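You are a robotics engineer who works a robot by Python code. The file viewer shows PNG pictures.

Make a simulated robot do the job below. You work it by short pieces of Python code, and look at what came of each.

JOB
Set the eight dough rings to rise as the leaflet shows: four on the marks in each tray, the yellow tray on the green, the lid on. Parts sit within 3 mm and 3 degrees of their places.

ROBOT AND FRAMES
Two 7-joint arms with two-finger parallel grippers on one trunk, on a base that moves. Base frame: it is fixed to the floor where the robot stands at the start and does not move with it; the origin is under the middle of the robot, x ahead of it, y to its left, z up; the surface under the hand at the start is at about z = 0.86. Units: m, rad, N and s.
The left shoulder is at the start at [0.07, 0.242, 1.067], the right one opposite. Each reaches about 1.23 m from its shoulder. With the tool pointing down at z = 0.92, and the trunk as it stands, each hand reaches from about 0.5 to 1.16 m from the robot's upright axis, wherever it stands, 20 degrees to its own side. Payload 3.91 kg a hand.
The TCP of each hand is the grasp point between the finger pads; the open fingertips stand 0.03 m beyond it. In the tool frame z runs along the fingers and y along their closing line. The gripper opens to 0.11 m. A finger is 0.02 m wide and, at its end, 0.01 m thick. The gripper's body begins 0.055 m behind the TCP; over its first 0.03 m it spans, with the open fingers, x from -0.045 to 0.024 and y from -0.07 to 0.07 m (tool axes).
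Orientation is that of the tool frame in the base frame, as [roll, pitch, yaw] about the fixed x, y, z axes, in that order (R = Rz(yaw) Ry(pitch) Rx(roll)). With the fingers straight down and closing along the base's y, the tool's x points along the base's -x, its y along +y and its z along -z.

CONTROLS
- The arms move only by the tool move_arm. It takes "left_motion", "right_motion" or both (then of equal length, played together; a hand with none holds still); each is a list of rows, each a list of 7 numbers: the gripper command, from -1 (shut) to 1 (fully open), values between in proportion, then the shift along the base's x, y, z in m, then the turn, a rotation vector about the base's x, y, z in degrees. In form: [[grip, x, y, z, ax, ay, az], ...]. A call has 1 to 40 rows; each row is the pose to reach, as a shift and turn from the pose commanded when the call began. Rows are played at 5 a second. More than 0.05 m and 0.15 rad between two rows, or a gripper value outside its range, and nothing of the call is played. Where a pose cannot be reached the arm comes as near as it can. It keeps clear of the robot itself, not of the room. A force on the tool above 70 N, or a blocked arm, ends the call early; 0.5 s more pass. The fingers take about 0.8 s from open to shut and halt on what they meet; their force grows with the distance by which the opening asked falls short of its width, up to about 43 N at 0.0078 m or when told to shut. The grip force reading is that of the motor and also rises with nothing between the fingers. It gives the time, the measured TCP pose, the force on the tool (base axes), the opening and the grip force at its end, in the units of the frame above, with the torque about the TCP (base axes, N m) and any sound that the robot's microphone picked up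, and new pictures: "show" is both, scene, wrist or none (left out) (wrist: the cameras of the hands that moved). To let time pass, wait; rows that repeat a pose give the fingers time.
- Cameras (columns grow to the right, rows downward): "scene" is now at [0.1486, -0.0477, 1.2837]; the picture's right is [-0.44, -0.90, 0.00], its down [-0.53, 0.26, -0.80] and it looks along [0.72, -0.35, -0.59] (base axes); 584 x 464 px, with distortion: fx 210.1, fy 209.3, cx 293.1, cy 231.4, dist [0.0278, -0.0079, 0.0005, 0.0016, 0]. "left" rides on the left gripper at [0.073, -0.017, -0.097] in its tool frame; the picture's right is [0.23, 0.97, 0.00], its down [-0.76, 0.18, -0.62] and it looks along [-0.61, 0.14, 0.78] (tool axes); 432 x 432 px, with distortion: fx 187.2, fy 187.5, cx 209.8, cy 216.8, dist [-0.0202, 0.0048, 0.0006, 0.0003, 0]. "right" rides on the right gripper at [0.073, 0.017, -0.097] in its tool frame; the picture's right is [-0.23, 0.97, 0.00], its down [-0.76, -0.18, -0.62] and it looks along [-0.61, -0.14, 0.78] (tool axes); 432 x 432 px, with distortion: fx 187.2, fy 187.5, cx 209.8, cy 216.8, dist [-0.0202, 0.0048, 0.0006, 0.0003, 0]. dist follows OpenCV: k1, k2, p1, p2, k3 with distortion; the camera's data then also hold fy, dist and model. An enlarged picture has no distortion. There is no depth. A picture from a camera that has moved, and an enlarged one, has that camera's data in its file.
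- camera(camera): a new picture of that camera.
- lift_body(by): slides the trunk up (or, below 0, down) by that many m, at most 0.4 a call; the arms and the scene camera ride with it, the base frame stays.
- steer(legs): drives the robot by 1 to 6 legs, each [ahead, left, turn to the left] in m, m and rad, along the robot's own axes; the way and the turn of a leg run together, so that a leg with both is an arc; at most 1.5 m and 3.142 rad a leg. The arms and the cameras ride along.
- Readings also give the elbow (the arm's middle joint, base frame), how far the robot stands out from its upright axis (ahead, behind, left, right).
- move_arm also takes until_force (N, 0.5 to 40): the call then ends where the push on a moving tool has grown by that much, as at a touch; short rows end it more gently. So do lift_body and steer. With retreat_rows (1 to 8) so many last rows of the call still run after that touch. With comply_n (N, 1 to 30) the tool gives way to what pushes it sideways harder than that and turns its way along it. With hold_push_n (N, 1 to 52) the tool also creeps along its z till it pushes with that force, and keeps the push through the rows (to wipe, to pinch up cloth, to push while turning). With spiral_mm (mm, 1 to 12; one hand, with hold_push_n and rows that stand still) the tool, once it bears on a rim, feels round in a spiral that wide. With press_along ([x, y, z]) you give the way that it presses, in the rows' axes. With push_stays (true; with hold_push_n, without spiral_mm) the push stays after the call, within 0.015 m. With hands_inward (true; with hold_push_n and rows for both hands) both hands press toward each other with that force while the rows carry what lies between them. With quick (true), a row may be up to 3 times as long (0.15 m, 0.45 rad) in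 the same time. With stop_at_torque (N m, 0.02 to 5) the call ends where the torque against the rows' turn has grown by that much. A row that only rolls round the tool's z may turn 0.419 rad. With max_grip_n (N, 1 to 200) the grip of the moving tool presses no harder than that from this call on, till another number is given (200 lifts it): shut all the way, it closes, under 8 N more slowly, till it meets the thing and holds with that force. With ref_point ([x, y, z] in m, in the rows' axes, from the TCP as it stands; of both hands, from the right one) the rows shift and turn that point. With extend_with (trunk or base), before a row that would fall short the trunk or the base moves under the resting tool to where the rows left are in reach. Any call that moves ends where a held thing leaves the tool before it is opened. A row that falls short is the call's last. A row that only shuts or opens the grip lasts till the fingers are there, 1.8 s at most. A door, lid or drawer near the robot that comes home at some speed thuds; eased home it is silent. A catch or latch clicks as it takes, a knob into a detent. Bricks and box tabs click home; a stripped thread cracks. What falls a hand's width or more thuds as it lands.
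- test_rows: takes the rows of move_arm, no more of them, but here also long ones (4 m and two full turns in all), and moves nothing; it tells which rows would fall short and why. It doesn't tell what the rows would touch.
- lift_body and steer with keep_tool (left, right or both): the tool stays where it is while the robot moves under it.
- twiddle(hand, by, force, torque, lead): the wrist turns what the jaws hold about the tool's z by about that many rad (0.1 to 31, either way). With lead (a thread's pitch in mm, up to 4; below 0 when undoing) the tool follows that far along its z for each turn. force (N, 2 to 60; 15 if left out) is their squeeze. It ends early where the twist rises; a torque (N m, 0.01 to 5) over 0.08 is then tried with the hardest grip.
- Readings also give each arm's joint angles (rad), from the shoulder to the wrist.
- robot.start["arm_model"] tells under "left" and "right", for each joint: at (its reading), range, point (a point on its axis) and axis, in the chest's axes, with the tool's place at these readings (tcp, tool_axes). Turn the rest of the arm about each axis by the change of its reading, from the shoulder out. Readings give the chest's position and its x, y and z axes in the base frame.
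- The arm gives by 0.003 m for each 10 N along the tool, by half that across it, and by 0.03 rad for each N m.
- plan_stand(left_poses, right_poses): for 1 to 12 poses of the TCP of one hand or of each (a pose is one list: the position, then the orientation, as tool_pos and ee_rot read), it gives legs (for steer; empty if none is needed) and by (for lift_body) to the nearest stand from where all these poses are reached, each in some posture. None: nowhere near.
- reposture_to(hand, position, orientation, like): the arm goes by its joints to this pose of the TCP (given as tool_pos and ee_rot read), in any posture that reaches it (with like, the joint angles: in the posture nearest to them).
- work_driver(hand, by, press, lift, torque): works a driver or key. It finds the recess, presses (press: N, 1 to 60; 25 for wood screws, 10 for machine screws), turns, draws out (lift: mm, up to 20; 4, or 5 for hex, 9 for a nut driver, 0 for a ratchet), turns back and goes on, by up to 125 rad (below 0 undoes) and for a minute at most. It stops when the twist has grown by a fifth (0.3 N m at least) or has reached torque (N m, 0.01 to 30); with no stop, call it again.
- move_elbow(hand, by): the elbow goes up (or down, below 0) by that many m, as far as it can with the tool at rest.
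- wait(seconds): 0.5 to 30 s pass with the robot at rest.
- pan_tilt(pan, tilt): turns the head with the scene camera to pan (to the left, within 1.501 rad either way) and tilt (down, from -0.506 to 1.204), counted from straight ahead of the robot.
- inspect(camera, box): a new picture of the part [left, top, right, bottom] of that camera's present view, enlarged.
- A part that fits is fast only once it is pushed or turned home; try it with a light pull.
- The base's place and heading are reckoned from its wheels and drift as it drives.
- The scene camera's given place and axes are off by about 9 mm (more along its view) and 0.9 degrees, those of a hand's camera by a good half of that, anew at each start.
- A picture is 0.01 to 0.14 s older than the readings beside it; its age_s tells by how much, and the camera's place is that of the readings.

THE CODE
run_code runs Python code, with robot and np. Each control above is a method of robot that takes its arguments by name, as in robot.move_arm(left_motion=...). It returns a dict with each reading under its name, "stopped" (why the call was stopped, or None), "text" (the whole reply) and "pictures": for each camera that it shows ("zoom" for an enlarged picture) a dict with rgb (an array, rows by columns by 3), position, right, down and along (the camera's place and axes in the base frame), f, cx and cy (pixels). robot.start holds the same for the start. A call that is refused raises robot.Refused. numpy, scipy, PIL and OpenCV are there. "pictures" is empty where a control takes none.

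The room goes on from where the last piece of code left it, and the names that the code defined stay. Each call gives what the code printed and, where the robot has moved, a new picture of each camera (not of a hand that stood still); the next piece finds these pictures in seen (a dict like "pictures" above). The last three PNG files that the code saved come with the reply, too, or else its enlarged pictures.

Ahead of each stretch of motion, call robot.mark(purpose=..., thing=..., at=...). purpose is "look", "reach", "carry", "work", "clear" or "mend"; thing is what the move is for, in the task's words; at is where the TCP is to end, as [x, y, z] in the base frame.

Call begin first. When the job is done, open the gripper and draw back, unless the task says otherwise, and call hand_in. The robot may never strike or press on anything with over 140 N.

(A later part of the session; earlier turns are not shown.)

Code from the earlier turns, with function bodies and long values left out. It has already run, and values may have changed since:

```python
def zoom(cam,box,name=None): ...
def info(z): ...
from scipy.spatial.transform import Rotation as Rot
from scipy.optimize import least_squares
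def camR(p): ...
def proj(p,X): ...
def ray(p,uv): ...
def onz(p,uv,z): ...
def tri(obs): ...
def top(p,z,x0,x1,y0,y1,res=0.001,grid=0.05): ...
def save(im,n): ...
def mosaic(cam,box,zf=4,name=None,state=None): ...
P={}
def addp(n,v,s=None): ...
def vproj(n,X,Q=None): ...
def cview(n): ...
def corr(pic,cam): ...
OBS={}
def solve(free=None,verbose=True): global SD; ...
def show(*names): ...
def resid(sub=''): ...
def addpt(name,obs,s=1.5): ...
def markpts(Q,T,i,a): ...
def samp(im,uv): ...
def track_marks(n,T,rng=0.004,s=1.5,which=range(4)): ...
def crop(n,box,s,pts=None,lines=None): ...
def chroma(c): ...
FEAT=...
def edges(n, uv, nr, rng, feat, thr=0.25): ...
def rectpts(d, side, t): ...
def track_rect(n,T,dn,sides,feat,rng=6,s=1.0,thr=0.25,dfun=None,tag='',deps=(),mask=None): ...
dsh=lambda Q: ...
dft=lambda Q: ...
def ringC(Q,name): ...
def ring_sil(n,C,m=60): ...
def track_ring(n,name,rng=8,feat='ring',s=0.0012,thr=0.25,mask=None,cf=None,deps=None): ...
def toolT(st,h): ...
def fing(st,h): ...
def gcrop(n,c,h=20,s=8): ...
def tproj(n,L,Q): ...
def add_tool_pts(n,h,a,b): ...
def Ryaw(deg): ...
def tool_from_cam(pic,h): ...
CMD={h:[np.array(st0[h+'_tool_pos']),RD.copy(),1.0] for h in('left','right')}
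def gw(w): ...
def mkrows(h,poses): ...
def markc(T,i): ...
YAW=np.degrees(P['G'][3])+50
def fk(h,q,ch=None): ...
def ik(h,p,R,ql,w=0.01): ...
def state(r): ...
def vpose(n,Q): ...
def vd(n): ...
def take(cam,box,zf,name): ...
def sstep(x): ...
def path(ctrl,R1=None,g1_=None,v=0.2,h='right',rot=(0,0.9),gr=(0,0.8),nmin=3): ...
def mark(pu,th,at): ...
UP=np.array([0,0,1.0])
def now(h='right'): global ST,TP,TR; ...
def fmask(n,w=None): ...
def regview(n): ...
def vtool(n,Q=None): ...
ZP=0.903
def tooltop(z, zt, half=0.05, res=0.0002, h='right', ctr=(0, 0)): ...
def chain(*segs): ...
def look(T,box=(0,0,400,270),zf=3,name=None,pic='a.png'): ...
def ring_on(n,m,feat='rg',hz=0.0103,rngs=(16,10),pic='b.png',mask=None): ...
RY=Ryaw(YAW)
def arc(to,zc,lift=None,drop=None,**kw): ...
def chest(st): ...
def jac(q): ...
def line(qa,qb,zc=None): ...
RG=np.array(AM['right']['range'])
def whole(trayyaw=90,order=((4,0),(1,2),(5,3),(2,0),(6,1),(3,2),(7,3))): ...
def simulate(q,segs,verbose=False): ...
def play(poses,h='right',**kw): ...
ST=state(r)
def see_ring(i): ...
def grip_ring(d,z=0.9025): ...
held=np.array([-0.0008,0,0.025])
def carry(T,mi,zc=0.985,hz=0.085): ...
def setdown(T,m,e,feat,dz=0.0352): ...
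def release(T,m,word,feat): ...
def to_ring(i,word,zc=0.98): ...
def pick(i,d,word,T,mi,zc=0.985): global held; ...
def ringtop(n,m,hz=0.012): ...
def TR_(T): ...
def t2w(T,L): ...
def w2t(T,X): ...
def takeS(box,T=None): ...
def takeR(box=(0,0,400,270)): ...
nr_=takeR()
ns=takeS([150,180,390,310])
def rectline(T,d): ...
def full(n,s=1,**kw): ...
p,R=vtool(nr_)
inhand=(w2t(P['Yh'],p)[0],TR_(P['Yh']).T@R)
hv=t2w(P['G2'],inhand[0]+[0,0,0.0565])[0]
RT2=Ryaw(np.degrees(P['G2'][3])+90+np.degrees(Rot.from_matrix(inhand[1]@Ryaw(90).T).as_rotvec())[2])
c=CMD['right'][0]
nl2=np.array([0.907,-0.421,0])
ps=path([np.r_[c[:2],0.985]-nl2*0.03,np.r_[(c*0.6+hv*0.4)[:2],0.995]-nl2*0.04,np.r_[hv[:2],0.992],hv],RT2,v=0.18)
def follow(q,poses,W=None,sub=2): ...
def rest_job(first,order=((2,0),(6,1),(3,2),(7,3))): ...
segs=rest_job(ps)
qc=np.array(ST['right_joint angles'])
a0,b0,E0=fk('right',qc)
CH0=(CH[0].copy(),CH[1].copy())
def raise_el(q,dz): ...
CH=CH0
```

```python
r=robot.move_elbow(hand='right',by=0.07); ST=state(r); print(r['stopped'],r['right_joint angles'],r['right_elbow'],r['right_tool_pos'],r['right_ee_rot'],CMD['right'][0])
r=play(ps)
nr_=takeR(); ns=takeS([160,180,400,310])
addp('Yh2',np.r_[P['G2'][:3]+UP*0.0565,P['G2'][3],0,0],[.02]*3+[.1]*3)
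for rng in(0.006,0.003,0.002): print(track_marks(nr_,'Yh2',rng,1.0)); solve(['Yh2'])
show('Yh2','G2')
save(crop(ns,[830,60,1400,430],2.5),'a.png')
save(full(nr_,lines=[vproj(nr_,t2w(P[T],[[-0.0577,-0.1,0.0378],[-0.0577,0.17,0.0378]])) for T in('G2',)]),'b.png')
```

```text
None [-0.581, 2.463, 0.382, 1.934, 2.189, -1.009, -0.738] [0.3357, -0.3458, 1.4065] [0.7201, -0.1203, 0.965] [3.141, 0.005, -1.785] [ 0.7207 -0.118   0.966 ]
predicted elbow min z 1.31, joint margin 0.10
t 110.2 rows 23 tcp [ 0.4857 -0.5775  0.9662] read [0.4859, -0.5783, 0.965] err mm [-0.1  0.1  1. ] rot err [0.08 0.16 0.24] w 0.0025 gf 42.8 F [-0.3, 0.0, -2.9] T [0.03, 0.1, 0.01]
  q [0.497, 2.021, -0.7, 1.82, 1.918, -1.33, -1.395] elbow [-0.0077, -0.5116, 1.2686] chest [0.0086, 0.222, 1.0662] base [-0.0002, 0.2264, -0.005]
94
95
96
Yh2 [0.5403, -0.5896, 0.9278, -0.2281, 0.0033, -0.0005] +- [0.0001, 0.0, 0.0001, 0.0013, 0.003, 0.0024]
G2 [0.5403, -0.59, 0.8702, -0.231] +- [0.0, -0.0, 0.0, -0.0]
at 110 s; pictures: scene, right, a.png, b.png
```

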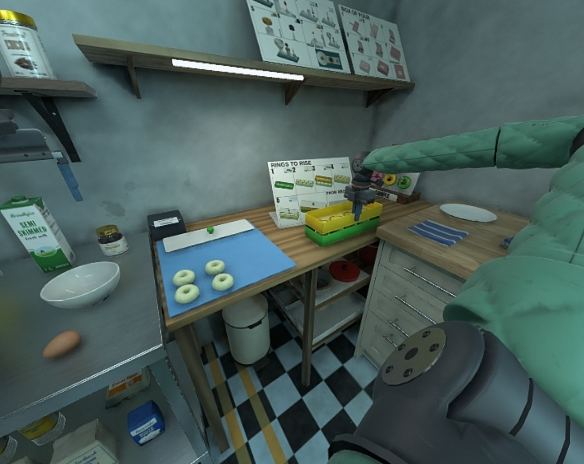

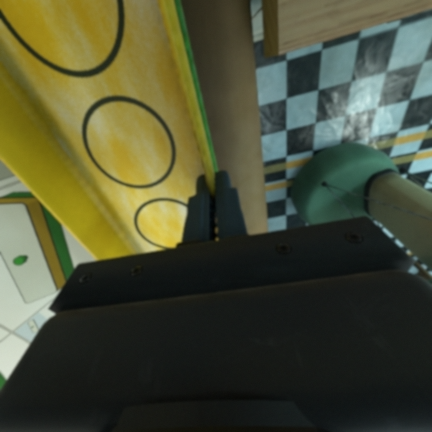

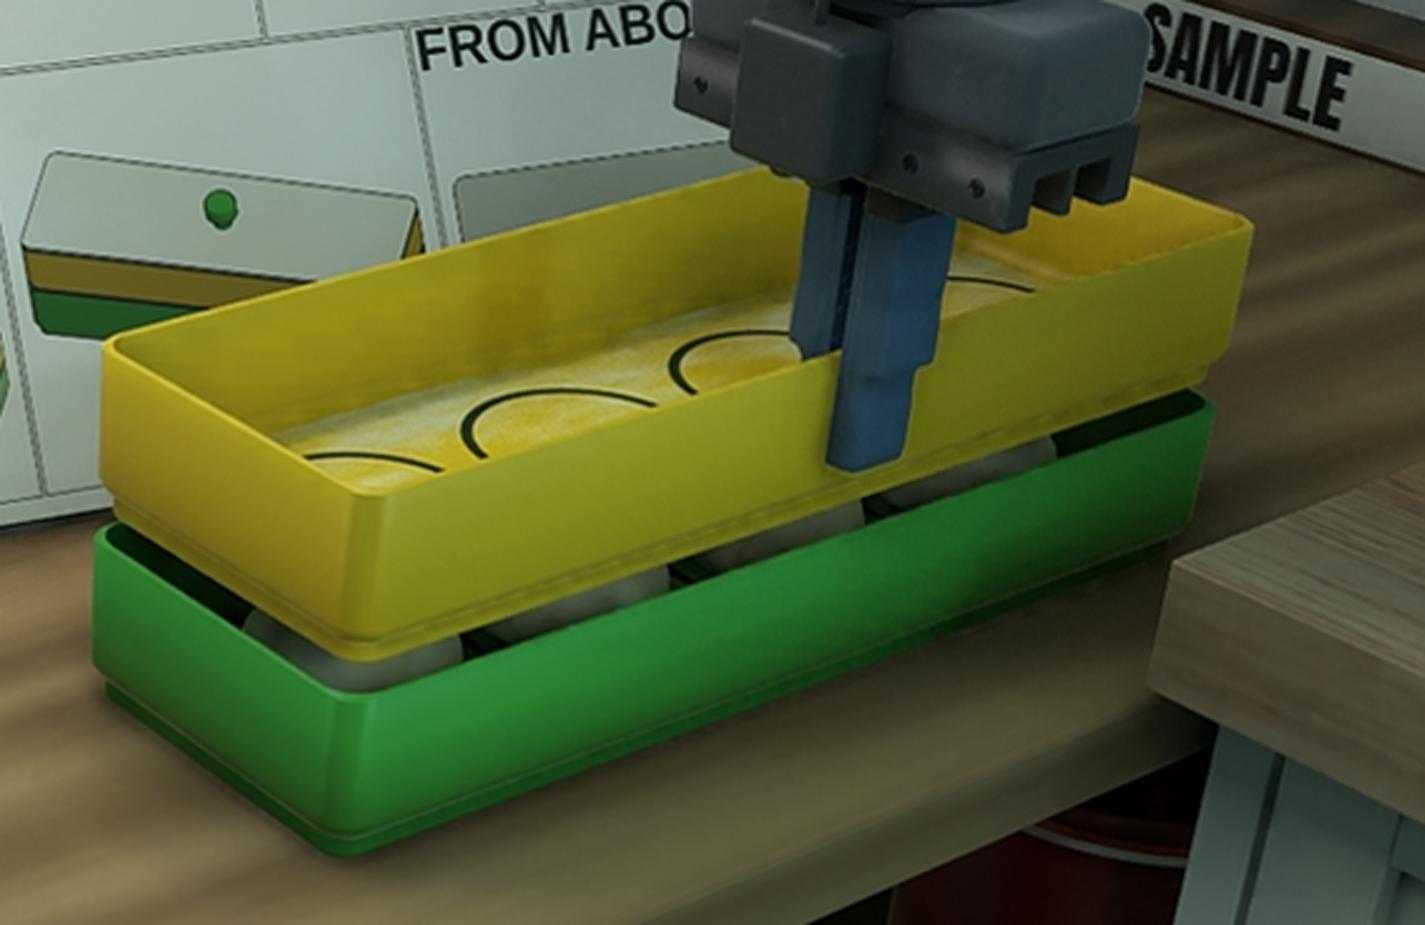

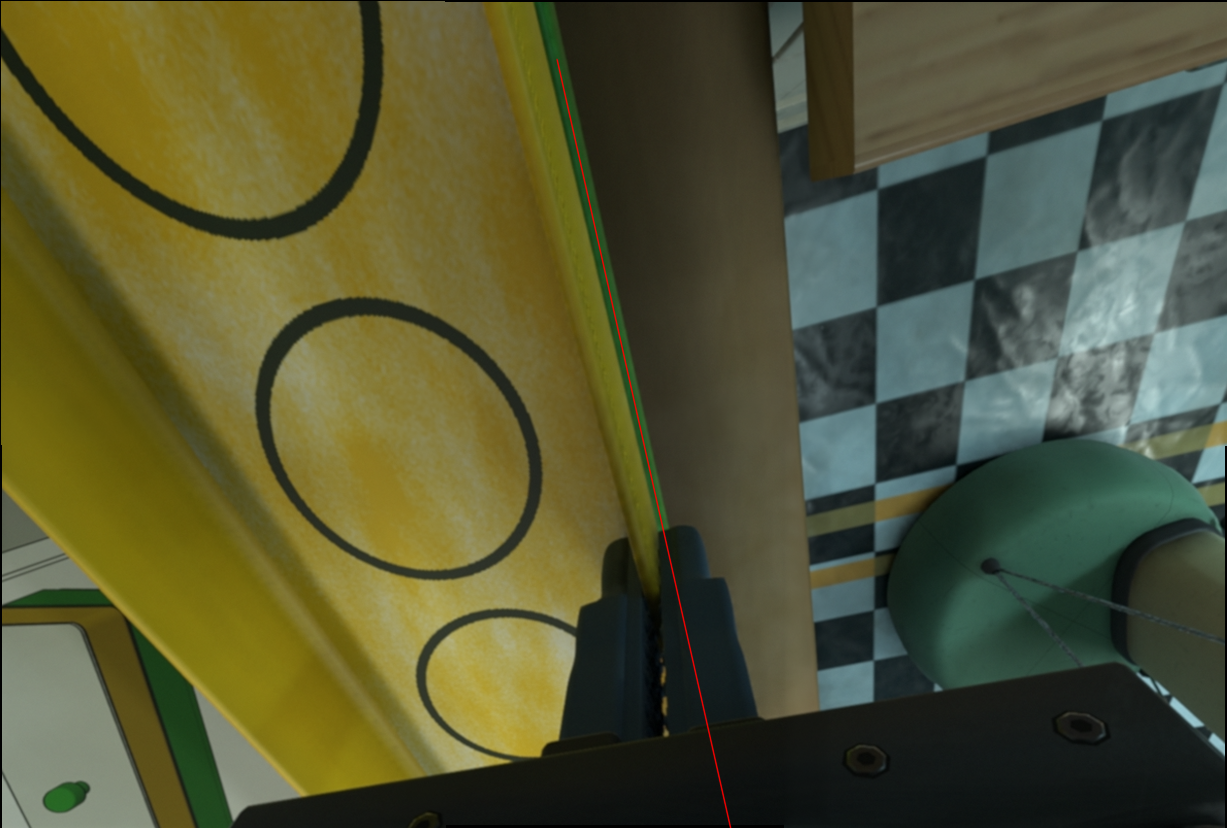

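```python
addp('tc',[0.009],[.005])
FEAT['Yg']=lambda c:(chroma(c)[...,0]-chroma(c)[...,2])*4
def track_corner(n,T,su,sw,feat,zs,rng=6,s=0.7,dn='td'):
    cp=w2t(P[T],vpose(n,P)[0])[0]; c0=np.array([su*(P[dn][0]-0.009),sw*(P[dn][1]-0.009)]); d=c0-cp[:2]; d/=np.linalg.norm(d); o=np.array([d[1],-d[0]]); o*=np.sign(o@c0)
    def pts(Q):
        r=Q['tc'][0]; c=np.array([su*(Q[dn][0]-r),sw*(Q[dn][1]-r)])+o*r; return t2w(Q[T],[[c[0],c[1],z] for z in zs])
    uv=vproj(n,pts(P)); tg=uv[-1]-uv[0]; tg/=np.linalg.norm(tg); nr=np.array([tg[1],-tg[0]]); nr*=np.sign(nr@(uv[0]-vproj(n,P[T][:3])[0])); nr=np.tile(nr,(len(zs),1))
    ok,M=edges(n,uv,nr,rng,feat,0.2)
    OBS['cor%d%d%s@%s'%(su,sw,T,n)]=((lambda Q:(((vproj(n,pts(Q),Q)-M)*nr).sum(1)/s)[ok]),[T,'tc',dn]+vd(n)); return int(ok.sum())
def fit_stack(nr_,ns,T,G='G2',foot=True,free=()):
    zs=np.linspace(0.006,0.033,10)
    for rng in(8,4):
        k=[track_marks(ns,T,rng*0.0006,0.7),track_rect(ns,T,'td',[(0,-0.4,1)],'Y',rng,1.5),track_rect(ns,G,'tft',[1,2],'G',rng,dfun=dft,deps=['td'])]
        k+=[track_corner(ns,t,a,a,f,zs,rng) for t,f in((T,'Y'),(G,'G')) for a in(1,-1)]
        if nr_: k+=[track_rect(nr_,G,'tsh',[(1,-0.65,0.1)],'G',rng*1.5,1.5,dfun=dsh,deps=['td']),track_rect(nr_,T,'tsh',[(1,-0.55,-0.1)],'Yg',rng,1.5,dfun=dsh,deps=['td'])]
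        k+=[track_ring(ns,'R%d'%i,6) for i in(2,3,6,7)]
        solve([T,'tc','v_'+ns]+(['v_'+nr_] if nr_ else [])+list(free))
    print(k); resid('@'+ns)
    if nr_: resid('@'+nr_)
    e=w2t(P[G],P[T][:3])[0]; print('yellow in green frame mm',(e*1e3).round(2),'yaw',np.degrees(P[T][3]-P[G][3]).round(2),'tilt',np.degrees(P[T][4:]).round(2)); return e
e=fit_stack(nr_,ns,'Yh2'); show('Yh2','tc','v_'+ns,'v_'+nr_)
```

```text
[51, 16, 42, 10, 10, 10, 10, 11, 6, 60, 60, 57, 52]
{'mkYh2@s33': (51, 0.16), 'tdYh2@s33': (16, 0.65), 'tftG2@s33': (42, 0.34), 'cor11Yh2@s33': (10, 0.23), 'cor-1-1Yh2@s33': (10, 0.39), 'cor11G2@s33': (10, 0.2), 'cor-1-1G2@s33': (10, 0.32), 'R2@s33': (60, 0.44), 'R3@s33': (60, 0.45), 'R6@s33': (57, 0.34), 'R7@s33': (52, 0.37)}
{'mkYh2@r32': (96, 0.16), 'tshG2@r32': (11, 0.1), 'tshYh2@r32': (6, 0.54)}
yellow in green frame mm [ 0.1  -0.25 57.03] yaw 0.17 tilt [0.31 0.02]
Yh2 [0.5403, -0.5902, 0.9272, -0.2279, 0.0054, 0.0003] +- [0.0001, 0.0003, 0.0002, 0.0013, 0.0029, 0.0012]
tc [0.0118] +- [0.0003]
v_s33 [-0.0003, 0.0001, -0.0003, 0.0002, 0.0008, -0.0] +- [0.0007, 0.0007, 0.0003, 0.0009, 0.0007, 0.0005]
v_r32 [-0.0004, -0.0008, 0.0002, -0.0002, 0.0004, 0.0003] +- [0.0003, 0.0003, 0.0002, 0.0012, 0.0013, 0.0013]
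at 110 s; pictures: none, as the robot has not moved
```

```python
c,R0_,g=CMD['right']; RT3=Rot.from_euler('z',-0.15,degrees=True).as_matrix()@R0_
r=play([(c+[0,0.0002,-dz],RT3,g) for dz in(0.004,0.008,0.012,0.0155,0.018,0.020)],until_force=4,quiet=True)
nr_=takeR(); ns=takeS([160,180,400,310])
addp('Yh3',np.r_[P['G2'][:2],TP[2]-0.0385,P['G2'][3],0,0],[.02]*3+[.1]*3)
for rng in(0.006,0.003,0.002): track_marks(nr_,'Yh3',rng,1.0); solve(['Yh3'])
e=fit_stack(nr_,ns,'Yh3')
save(crop(ns,[830,60,1400,430],2.5),'a.png')
```

```text
STOPPED: stopped in row 6 (right hand): the force on the tool changed by as much as was asked; the commanded pose now lies on the row's line, as far along as the tool got
t 111.9 rows 6 tcp [ 0.485  -0.5783  0.9516] read [0.4858, -0.5804, 0.9512] err mm [-0.8 -0.9  6.4] rot err [-0.01  0.01  0.34] w 0.0025 gf 43.0 F [-0.4, 1.6, 0.0] T [-0.02, 0.01, 0.06]
{'stopped in row 6 (right hand)': "the force on the tool changed by as much as was asked; the commanded pose now lies on the row's line, as far along as the tool got"}
[53, 16, 42, 10, 10, 10, 10, 10, 6, 60, 60, 54, 52]
{'mkYh3@s35': (53, 0.14), 'tdYh3@s35': (16, 0.72), 'tftG2@s35': (42, 0.49), 'cor11Yh3@s35': (10, 0.22), 'cor-1-1Yh3@s35': (10, 0.29), 'cor11G2@s35': (10, 0.44), 'cor-1-1G2@s35': (10, 0.6), 'R2@s35': (60, 0.45), 'R3@s35': (60, 0.45), 'R6@s35': (54, 0.35), 'R7@s35': (52, 0.37)}
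{'mkYh3@r34': (96, 0.16), 'tshG2@r34': (10, 0.1), 'tshYh3@r34': (6, 0.38)}
yellow in green frame mm [ 0.13 -0.93 42.98] yaw 0.13 tilt [0.02 0.01]
at 112 s; pictures: scene, right, a.png
```

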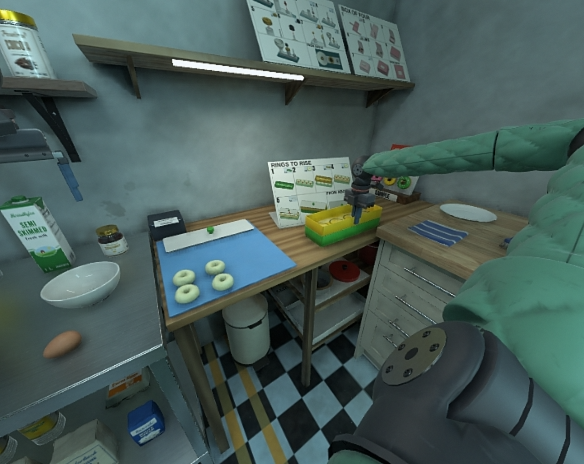

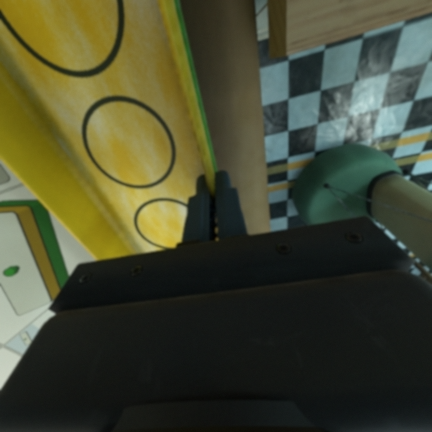

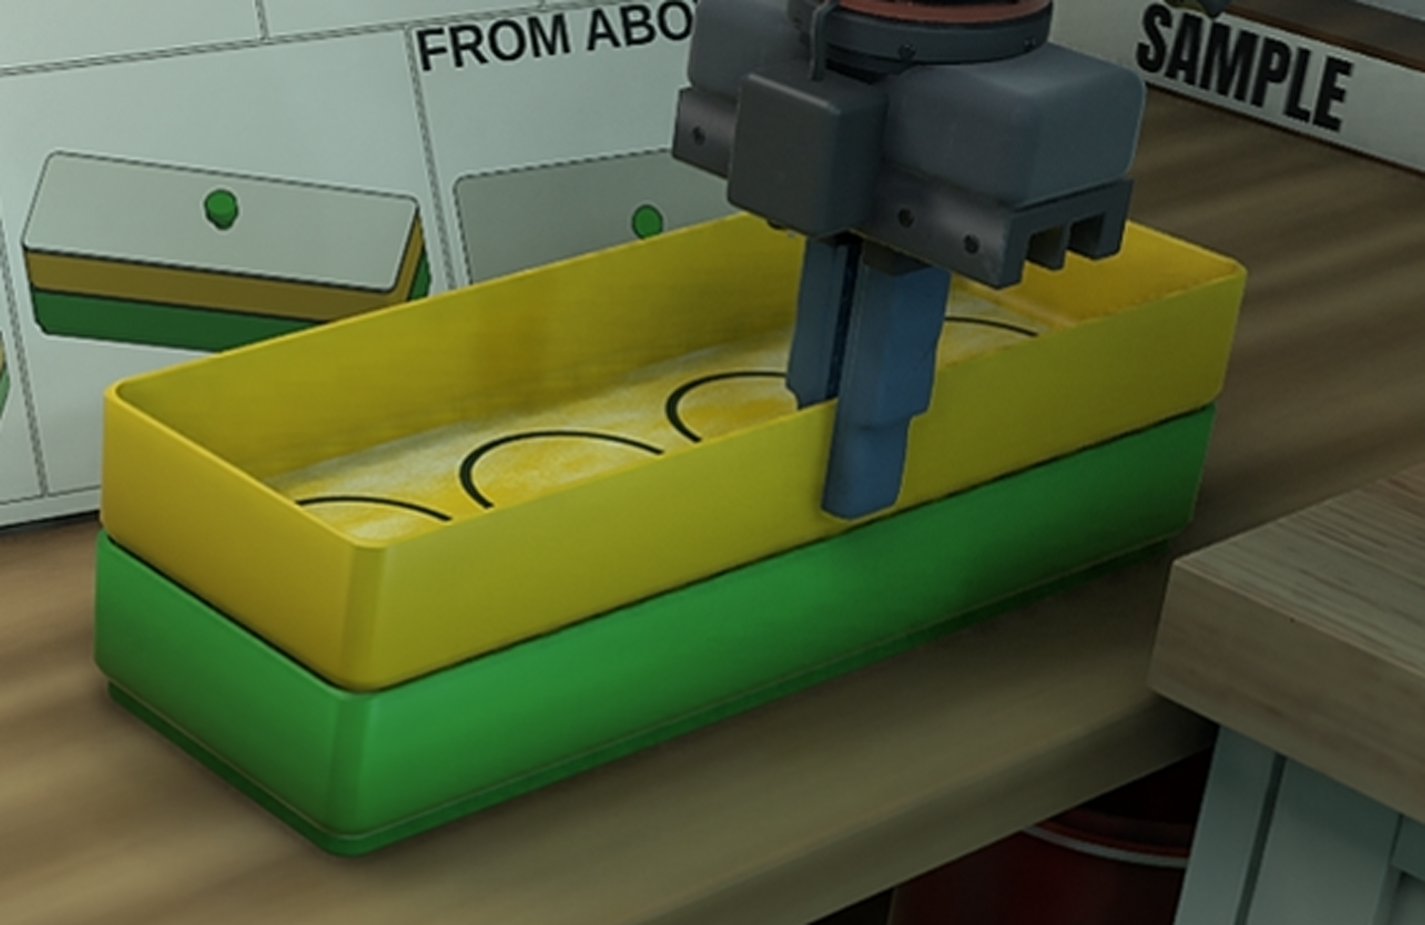

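```python
r=robot.wait(seconds=1.0); print({k:v for k,v in r.items() if k.startswith('right') and 'joint' not in k})
def gam(im,g=0.65): return (255*(im/255)**g).astype(np.uint8)
save(np.vstack([np.hstack([gam(crop(n,b,7)) for b in([855,245,915,345],[940,300,1000,400],[1275,190,1335,290])]) for n in('s33',ns)]),'a.png')
save(np.hstack([gam(crop('s31',b,8)) for b in([80,440,150,495],[650,280,720,335])]),'b.png')
```

```text
{'right_tool_pos': [0.4849, -0.5789, 0.951], 'right_ee_rot': [3.141, -0.001, -1.804], 'right_ft_force': [1.0, 1.3, 0.9], 'right_mean force': [0.45, 0.24, 0.15], 'right_ft_torque': [-0.36, 0.04, 0.13], 'right_gripper_width': 0.0025, 'right_finger_force': 43.7, 'right_elbow': [-0.0078, -0.5157, 1.2674]}
at 113 s; pictures: scene, a.png, b.png
```

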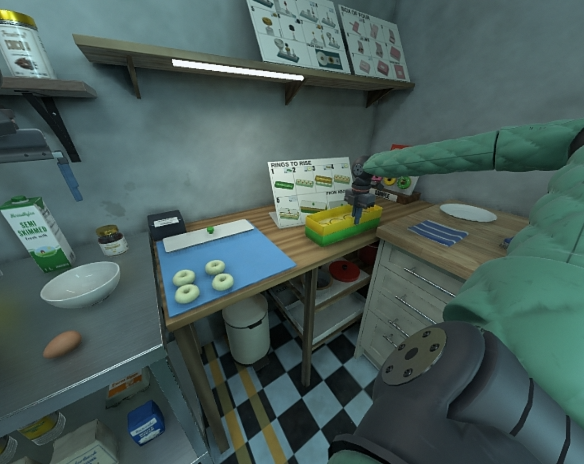

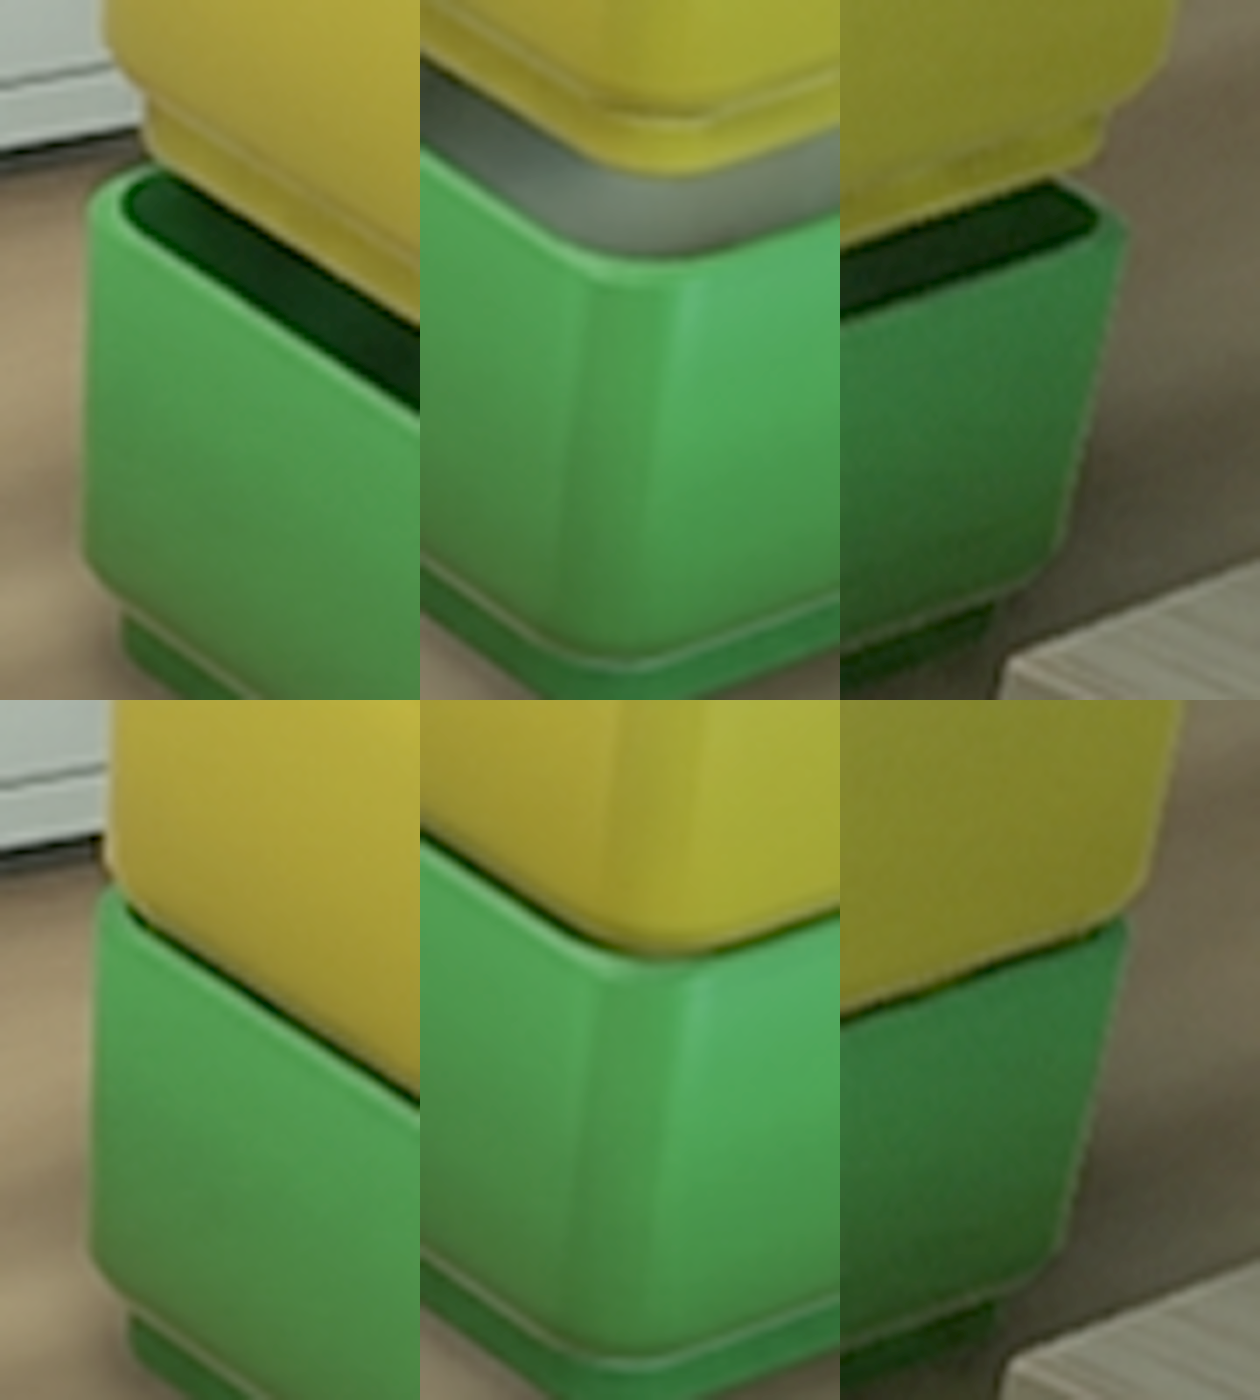

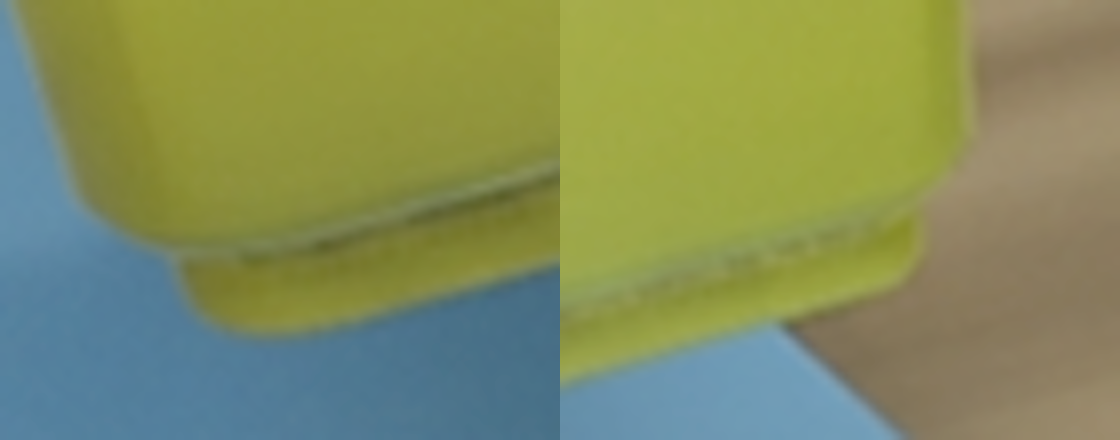

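```python
CMD['right']=[np.r_[c[:2]+[0,0.0002],0.9512],RT3,-1]; c1=CMD['right'][0].copy()
mark('work','yellow tray (press it home on the green tray)',c1-UP*0.001)
r=play([(c1-UP*dz,RT3,-1) for dz in(0.0015,0.003)],until_force=9,quiet=True)
nr_=takeR(); ns=takeS([160,180,400,310])
addp('G3',P['G2'],[.005,.005,.0001,.02])
addp('Yh4',P['Yh3'],[.02]*3+[.1]*3)
for rng in(0.004,0.002): track_marks(nr_,'Yh4',rng,1.0); solve(['Yh4'])
e=fit_stack(nr_,ns,'Yh4','G3',free=['G3']); show('G3','Yh4')
```

```text
t 113.5 rows 2 tcp [ 0.4836 -0.5795  0.9511] read [0.4848, -0.5789, 0.951] err mm [-2.2 -2.   2.9] rot err [-0.02  0.13  0.11] w 0.0025 gf 43.1 F [1.3, -2.1, 5.4] T [0.21, -0.04, 0.19]
[53, 15, 42, 10, 10, 10, 10, 10, 6, 60, 60, 57, 52]
{'mkYh4@s37': (53, 0.13), 'tdYh4@s37': (15, 0.61), 'tftG3@s37': (42, 0.25), 'cor11Yh4@s37': (10, 0.22), 'cor-1-1Yh4@s37': (10, 0.44), 'cor11G3@s37': (10, 0.31), 'cor-1-1G3@s37': (10, 0.37), 'R2@s37': (60, 0.44), 'R3@s37': (60, 0.45), 'R6@s37': (57, 0.33), 'R7@s37': (52, 0.37)}
{'mkYh4@r36': (95, 0.16), 'tshG3@r36': (10, 0.26), 'tshYh4@r36': (6, 0.35)}
yellow in green frame mm [-0.49 -0.96 42.84] yaw -0.07 tilt [0.11 0.04]
G3 [0.5395, -0.5905, 0.8702, -0.229] +- [0.0006, 0.0005, 0.0001, 0.0015]
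Yh4 [0.5388, -0.5913, 0.913, -0.2302, 0.002, 0.0007] +- [0.0006, 0.0005, 0.0003, 0.0015, 0.0029, 0.0013]
at 114 s; pictures: scene, 353_zoom.png, 354_zoom.png, 355_zoom.png
```

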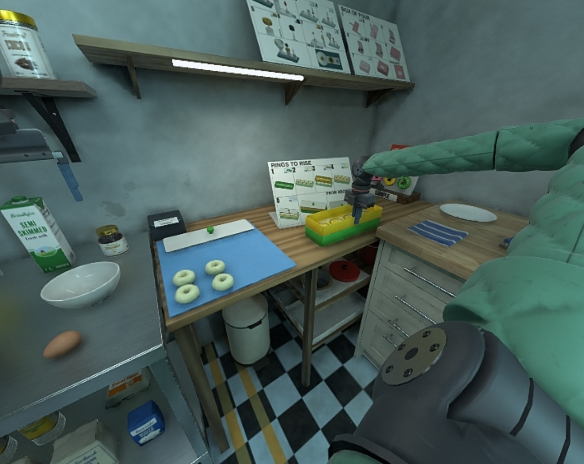

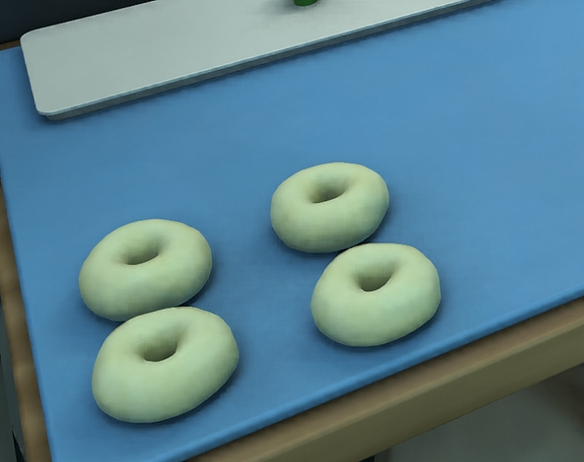

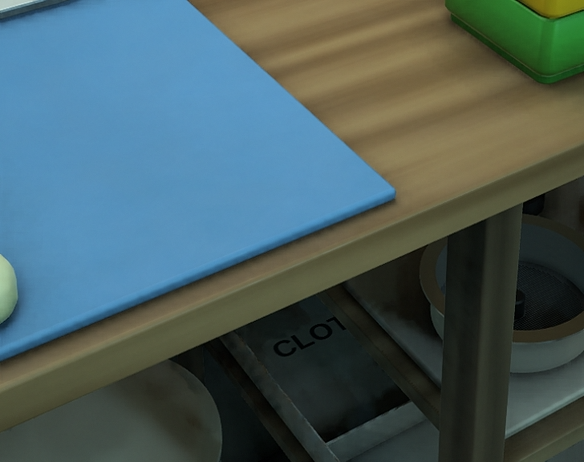

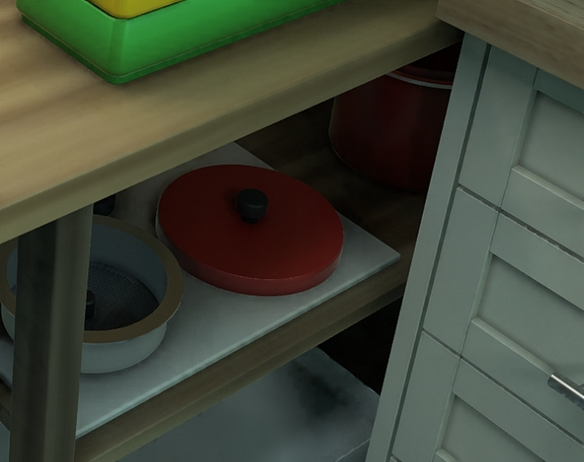

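```python
addp('Y2',np.r_[P['Yh4'][:4]],[.01,.01,.002,.05])
def rest2(order,zc=1.02,pyaw={},zs=None,lidyaw=YAW):
    sv=list(CMD['right']); segs=[]
    def add(nm,ps): segs.append((nm,ps)); CMD['right']=list(ps[-1])
    for ri,mi in order:
        a,b=pyaw.get(ri,(YAW,YAW))
        add('R%d'%ri,arc(np.r_[P['R%d'%ri],ZP],zs or zc,R1=Ryaw(a),rot=(0.2,0.95),v=0.3)); add('m%d'%mi,arc(markc('Y2',mi)+[0,0,0.035],zc,R1=Ryaw(b),rot=(0.1,0.8),v=0.3))
    add('Lgrip',arc(P['L'][:3]+[0,0,0.04],1.02,R1=Ryaw(lidyaw),v=0.3)); add('Lput',arc(P['G2'][:3]+[0,0,0.125],1.03,v=0.3)); CMD['right']=sv; return segs
qc=np.array(ST['right_joint angles']); o1=((2,0),(6,1),(3,2),(7,3))
for dz in(0,0.08,0.15): print('raise',dz,*simulate(raise_el(qc,dz),rest2(o1)))
for py in({3:(YAW+80,YAW),7:(YAW+80,YAW)},{3:(YAW,YAW-100),7:(YAW,YAW-100)},{3:(YAW-100,YAW),7:(YAW-100,YAW)}): print(py,*simulate(raise_el(qc,0.08),rest2(o1,pyaw=py)))
for sh in([0,0.08,0],[0,0.14,0],[0,0,-0.1]):
    a0,b0,_=fk('right',qc); q=follow(qc,[(a0-np.array(sh)*s,b0) for s in np.linspace(0.2,1,5)])[-1]; CH=(CH0[0]+sh,CH0[1])
    for dz in(0,0.08): print(sh,dz,*simulate(raise_el(q,dz),rest2(o1)))
    CH=CH0
```

```text
raise 0 [1.26 1.22 1.22 1.2  1.17 0.96 0.96 0.98 0.99 1.03] 0.01
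raise 0.08 [1.34 1.24 1.24 1.23 1.23 0.96 0.96 0.98 0.99 1.03] 0.01
raise 0.15 [1.41 1.24 1.24 1.23 1.23 0.96 0.96 0.98 0.99 1.03] 0.01
{3: (np.float64(117.71140806211449), np.float64(37.71140806211449)), 7: (np.float64(117.71140806211449), np.float64(37.71140806211449))} [1.34 1.24 1.24 1.23 1.23 1.2  1.17 1.11 0.97 0.98] 0.01
{3: (np.float64(37.71140806211449), np.float64(-62.28859193788551)), 7: (np.float64(37.71140806211449), np.float64(-62.28859193788551))} [1.34 1.24 1.24 1.23 1.23 1.3  1.3  1.29 1.28 1.03] 0.01
{3: (np.float64(-62.28859193788551), np.float64(37.71140806211449)), 7: (np.float64(-62.28859193788551), np.float64(37.71140806211449))} [1.34 1.24 1.24 1.23 1.23 0.96 0.96 1.   1.01 0.99] 0.01
[0, 0.08, 0] 0 [1.25 1.18 1.19 1.18 1.17 1.14 1.19 1.12 0.97 0.98] 0.01
[0, 0.08, 0] 0.08 [1.33 1.25 1.25 1.27 1.27 1.24 1.24 1.21 1.21 1.12] 0.01
[0, 0.14, 0] 0 [1.23 1.15 1.15 1.15 1.15 1.02 1.12 0.96 0.96 1.04] 0.01
[0, 0.14, 0] 0.08 [1.31 1.24 1.24 1.27 1.27 1.26 1.26 1.27 1.27 1.22] 0.01
[0, 0, -0.1] 0 [1.19 1.16 1.16 1.15 1.15 1.   1.02 0.94 0.95 1.01] 0.01
[0, 0, -0.1] 0.08 [1.27 1.16 1.16 1.15 1.15 1.   1.02 0.94 0.95 1.01] 0.01
at 114 s; pictures: none, as the robot has not moved
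```

```python
for py in({3:(YAW,YAW-100),7:(YAW,YAW-100)},{3:(YAW,YAW-75),7:(YAW,YAW-100)}):
    for ly in(YAW,-12,-62,78): print([round(x[1]) for x in py.values()],round(ly),*simulate(qc,rest2(o1,pyaw=py,lidyaw=ly)))
simulate(qc,rest2(o1,pyaw={3:(YAW,YAW-100),7:(YAW,YAW-100)},lidyaw=-62),True)
```

```text
[-62, -62] 38 [1.26 1.22 1.22 1.2  1.17 1.3  1.3  1.29 1.28 1.03] 0.01
[-62, -62] -12 [1.26 1.22 1.22 1.2  1.17 1.3  1.3  1.29 1.29 1.11] 0.01
[-62, -62] -62 [1.26 1.22 1.22 1.2  1.17 1.3  1.3  1.29 1.29 1.22] 0.01
[-62, -62] 78 [1.26 1.22 1.22 1.2  1.17 1.3  1.3  1.29 1.27 0.99] 0.01
[-37, -62] 38 [1.26 1.22 1.22 1.2  1.17 1.25 1.25 1.28 1.28 1.02] 0.01
[-37, -62] -12 [1.26 1.22 1.22 1.2  1.17 1.25 1.25 1.28 1.28 0.63] 0.01
[-37, -62] -62 [1.26 1.22 1.22 1.2  1.17 1.25 1.25 1.28 1.28 1.22] 0.01
[-37, -62] 78 [1.26 1.22 1.22 1.2  1.17 1.25 1.25 1.28 1.27 0.99] 0.01
R2 [-0.57  2.49  0.37  2.24  2.02 -0.84  0.28] elbow [ 0.35 -0.34  1.41] min z 1.26 margin 0.07
m0 [ 0.4   1.91 -0.63  1.49  1.9  -1.39 -0.94] elbow [ 0.05 -0.54  1.22] min z 1.22 margin 0.07
R6 [-0.68  2.45  0.47  2.06  2.03 -0.95  0.19] elbow [ 0.38 -0.35  1.37] min z 1.22 margin 0.11
m1 [ 0.49  1.87 -0.63  1.65  1.83 -1.43 -0.76] elbow [ 0.04 -0.54  1.2 ] min z 1.20 margin 0.12
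R3 [-0.73  2.56  0.61  2.17  2.   -0.92  0.44] elbow [ 0.41 -0.3   1.38] min z 1.17 margin 0.01
m2 [ 0.17  2.05 -0.47  1.78  1.99 -1.22  1.07] elbow [ 0.08 -0.51  1.3 ] min z 1.30 margin 0.01
R7 [-0.81  2.53  0.66  2.01  2.01 -0.99  0.33] elbow [ 0.43 -0.31  1.35] min z 1.30 margin 0.04
m3 [ 0.11  2.02 -0.35  1.89  1.94 -1.24  1.24] elbow [ 0.09 -0.51  1.29] min z 1.29 margin 0.04
Lgrip [-0.92  2.56  0.52  1.42  2.26 -1.1   1.46] elbow [ 0.47 -0.3   1.31] min z 1.29 margin 0.01
Lput [ 0.42  1.91 -0.5   1.7   1.87 -1.47  1.04] elbow [ 0.04 -0.54  1.22] min z 1.22 margin 0.01
at 114 s; pictures: none, as the robot has not moved
```

```python
c=CMD['right'][0]; mark('clear','yellow tray',c+UP*0.003)
r=play([(c+UP*0.002,RT3,gw(0.008)),(c+UP*0.003,RT3,gw(0.022))],quiet=True)
def to_ring(i,word,zc=1.02):
    mark('reach',word+' dough ring',np.r_[P['R%d'%i],ZP]); p0=CMD['right'][0]; to=np.r_[P['R%d'%i],0.95]; d=(to-p0)[:2]; d/=np.linalg.norm(d)
    ps=path([p0+UP*0.025,np.r_[p0[:2],zc],np.r_[p0[:2]+d*0.1,zc+0.005],np.r_[to[:2]-d*0.15,zc],np.r_[to[:2],0.99],to],R1=RY,g1_=gw(0.071),gr=(0.35,0.8),rot=(0.27,0.97),v=0.22)
    play(ps); return see_ring(i)
d=to_ring(2,'fifth')
ns=takeS([290,180,388,258])
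addp('G4',P['G3'],[.005,.005,.0001,.02]); zs=np.linspace(0.006,0.033,10)
for rng in(6,4):
    track_marks(ns,'Y2',rng*0.0006,0.7); track_rect(ns,'Y2','td',[0,3],'Y',rng,1.5); track_rect(ns,'G4','tft',[1,2],'G',rng,dfun=dft,deps=['td']); [track_corner(ns,t,a,a,f,zs,rng) for t,f in(('Y2','Y'),('G4','G')) for a in(1,-1)]
    solve(['Y2','G4','v_'+ns])
show('Y2','G4'); print('yellow in green',w2t(P['G4'],P['Y2'][:3])*1e3,np.degrees(P['Y2'][3]-P['G4'][3])); save(full(ns,2),'b.png')
```

```text
t 115.1 rows 2 tcp [ 0.4854 -0.5781  0.9506] read [0.4854, -0.5782, 0.9518] err mm [-0.4 -0.6 -0.6] rot err [-0.01  0.13  0.1 ] w 0.0215 gf 0.2 F [0.1, 1.0, -0.8] T [-0.01, 0.0, 0.0]
predicted elbow min z 1.26, joint margin 0.08
t 119.9 rows 22 tcp [ 0.599  -0.0444  0.9501] read [0.6001, -0.045, 0.9502] err mm [-0.9  0.7  0.1] rot err [-0.1  -0.1   0.14] w 0.0706 gf 0.1 F [0.2, -0.2, 0.0] T [0.02, -0.03, -0.02]
  q [-0.574, 2.349, 0.534, 2.231, 1.991, -1.054, 0.312] elbow [0.3111, -0.389, 1.3798] chest [0.0102, 0.2241, 1.0658] base [-0.0002, 0.2265, -0.005]
ring-mark mm [-0.8  0.6] pts 60 outline dev mm: min -0.9 max 1.0
ring - tool mm [ 0.1 -0.2] tool [ 0.599  -0.0444  0.9501] rot [-0.1018 -0.095   0.1369]
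Y2 [0.5386, -0.5907, 0.913, -0.2296] +- [0.0016, 0.0014, 0.0007, 0.0026]
G4 [0.539, -0.5898, 0.8702, -0.2267] +- [0.0016, 0.0014, 0.0001, 0.0024]
yellow in green [[-0.1275 -0.8831 42.777 ]] -0.16490556076588325
at 120 s; pictures: scene, right, a.png, b.png
```

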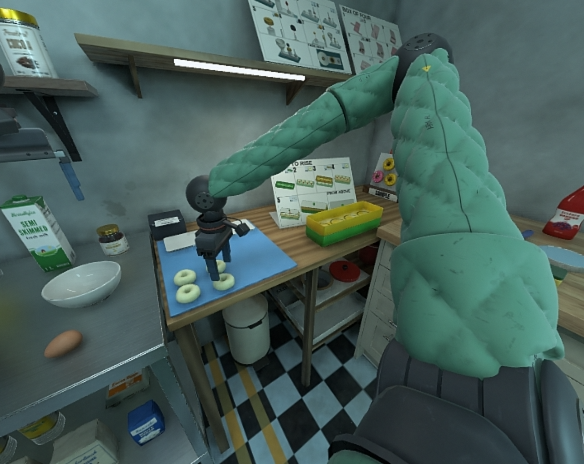

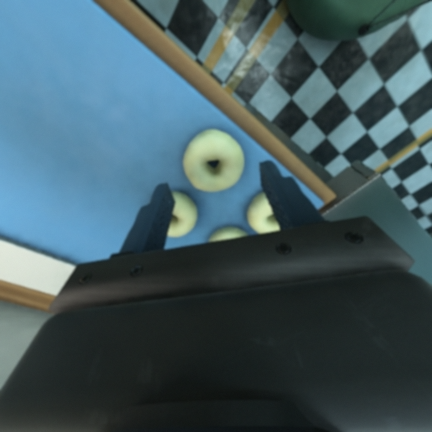

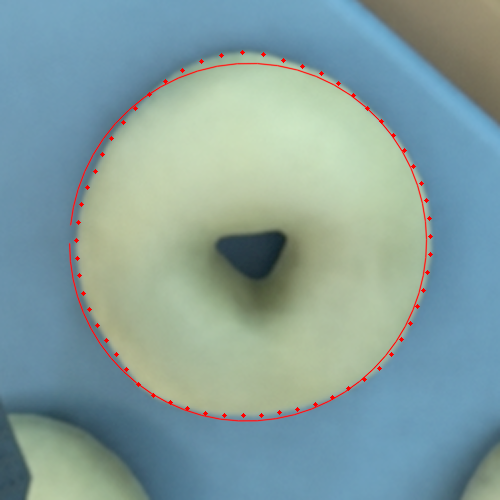

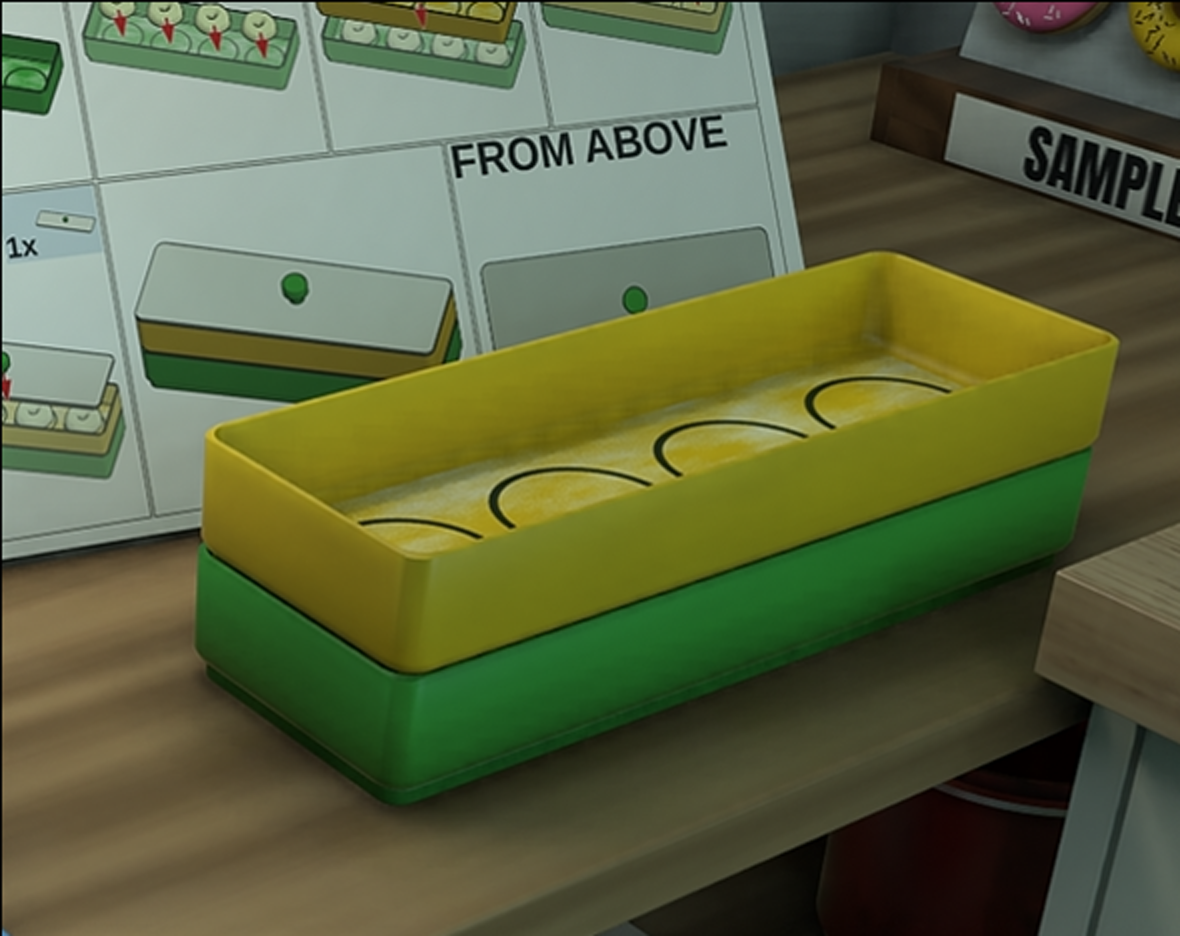

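```python
def carry_path(to,R1,zc=1.028): return arc(to,zc,R1=R1,rot=(0.1,0.8),v=0.22)
def reach_path(to,R1,g,zc=1.02,zin=0.99):
    p0=CMD['right'][0]; d=(to-p0)[:2]; d/=np.linalg.norm(d)
    return path([p0+UP*0.025,np.r_[p0[:2],zc],np.r_[p0[:2]+d*0.1,zc+0.005],np.r_[to[:2]-d*0.15,zc],np.r_[to[:2],zin],to],R1=R1,g1_=g,gr=(0.35,0.8),rot=(0.27,0.97),v=0.22)
def rest3(order,lidyaw=YAW-100):
    sv=list(CMD['right']); segs=[]
    def add(nm,ps): segs.append((nm,ps)); CMD['right']=list(ps[-1])
    for k,(ri,mi,b) in enumerate(order):
        add('R%d'%ri,reach_path(np.r_[P['R%d'%ri],ZP],RY,0) if k else path([np.r_[P['R%d'%ri],ZP]])); add('m%d'%mi,carry_path(markc('Y2',mi)+[0,0,0.035],Ryaw(b)))
    add('Lgrip',reach_path(P['L'][:3]+[0,0,0.04],Ryaw(lidyaw),0)); add('Lput',arc(P['G2'][:3]+[0,0,0.125],1.03,v=0.3)); CMD['right']=sv; return segs
qc=np.array(ST['right_joint angles']); A,B=YAW,YAW-100
for ys in((A,A,B,B),(B,A,B,B),(B,B,B,B)):
    sg=rest3([(ri,mi,y) for (ri,mi),y in zip(o1,ys)])
    print(np.round(ys),*simulate(qc,sg)); print('   raised',*simulate(raise_el(qc,0.07),sg))
```

```text
[ 38.  38. -62. -62.] [1.36 1.04 1.04 1.04 1.04 1.04 1.04 1.05 1.05 1.04] 0.01
   raised [1.43 1.24 1.24 1.23 1.23 1.29 1.3  1.27 1.27 1.22] 0.01
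[-62.  38. -62. -62.] [1.36 1.23 1.23 0.98 0.98 0.96 0.96 0.99 0.99 1.01] 0.01
   raised [1.43 1.34 1.34 1.24 1.24 1.29 1.3  1.27 1.27 1.22] 0.01
[-62. -62. -62. -62.] [1.36 1.23 1.23 1.21 1.18 1.1  1.15 0.95 0.95 1.06] 0.02
   raised [1.43 1.34 1.34 1.36 1.36 1.29 1.3  1.27 1.27 1.22] 0.01
at 120 s; pictures: none, as the robot has not moved
```

```python
def aim(mi): return markc('Y2',mi)+TR_(P['Y2'])@[0,0.0004,0]
def carry(T,mi,zc=1.028,hz=0.085):
    m=aim(mi); hv=np.r_[(m-RP@held)[:2]+[0.0005,0],m[2]+hz]
    play(carry_path(hv,RP,zc))
    n,p,R=look(T); e=p+R@held-m; print('ring - mark mm',(e*1e3).round(1)); return m,n,e
def setdown(T,m,e,feat,dz=0.0352):
    c=CMD['right'][0]; tg=np.r_[c[:2]-e[:2],m[2]+dz]
    play(path([tg+UP*0.03,tg],v=0.075),quiet=True)
    n,p,R=look(T,pic=None); print('by tool',((p+R@held-m)*1e3).round(1)); H,_=ring_on(n,m,feat,hz=0.0113); return n,p,R,H
def release(T,m,word,feat):
    c,Rc,_=CMD['right']; mark('clear',word+' dough ring',c)
    play([(c,Rc,gw(0.059)),(c,Rc,gw(0.067))],quiet=True)
    n,p,R=look(T,pic=None); H,_=ring_on(n,m,feat,hz=0.0113); return np.linalg.norm((H-m)[:2])
r=robot.move_elbow(hand='right',by=0.07); ST=state(r); print(r['stopped'],r['right_joint angles'],r['right_elbow'],r['right_tool_pos'])
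d=see_ring(2); RP=RY; GW=0.0525
m,n,e=pick(2,d*0.7,'fifth','Y2',0,1.028)
```

```text
None [-0.475, 2.506, 0.365, 2.231, 2.128, -0.888, 0.204] [0.3046, -0.328, 1.4434] [0.6, -0.0446, 0.9505]
ring-mark mm [-0.8  0.6] pts 60 outline dev mm: min -0.9 max 1.1
ring - tool mm [ 0.2 -0.6] tool [ 0.5989 -0.044   0.9504] rot [-0.1519 -0.0925  0.1666]
predicted elbow min z 1.43, joint margin 0.03
t 122.9 rows 7 tcp [ 0.6007 -0.0472  0.9041] read [0.601, -0.0455, 0.9036] err mm [ 0.6 -1.6  1.1] rot err [0.15 0.09 0.17] w 0.0517 gf 0.7 F [0.4, -0.4, 0.5] T [-0.03, 0.0, 0.04]
{'right_mean force': [-0.16, -0.05, 0.04]}
grip 0.0517 0.7
ring-mark mm [0.4 0.5] pts 37 outline dev mm: min -1.1 max 2.0
held [-0.6  0.1 25.5]
predicted elbow min z 1.17, joint margin 0.17
t 128.8 rows 27 tcp [ 0.511  -0.7086  0.9986] read [0.5115, -0.7088, 0.9995] err mm [-0.4 -1.2  0.6] rot err [ 0.06 -0.06  0.17] w 0.0515 gf 0.3 F [0.1, -0.5, 0.1] T [0.02, 0.04, -0.01]
  q [-0.463, 1.41, 0.901, 1.47, 1.365, -1.974, -0.911] elbow [0.0624, -0.5562, 1.0081] chest [0.0096, 0.2208, 1.0674] base [-0.0002, 0.2264, -0.005]
r42 mark pts 62 tool [ 0.5102 -0.7078  0.998 ] minus cmd mm [-1.2 -0.3  0. ] v [ 0.001  -0.0006  0.0002  0.0005  0.001  -0.0008]
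{'mkY2@r42': (62, 0.11)}
ring - mark mm [-0.7 -0.3 60. ]
at 129 s; pictures: scene, right, c.png, a.png
```

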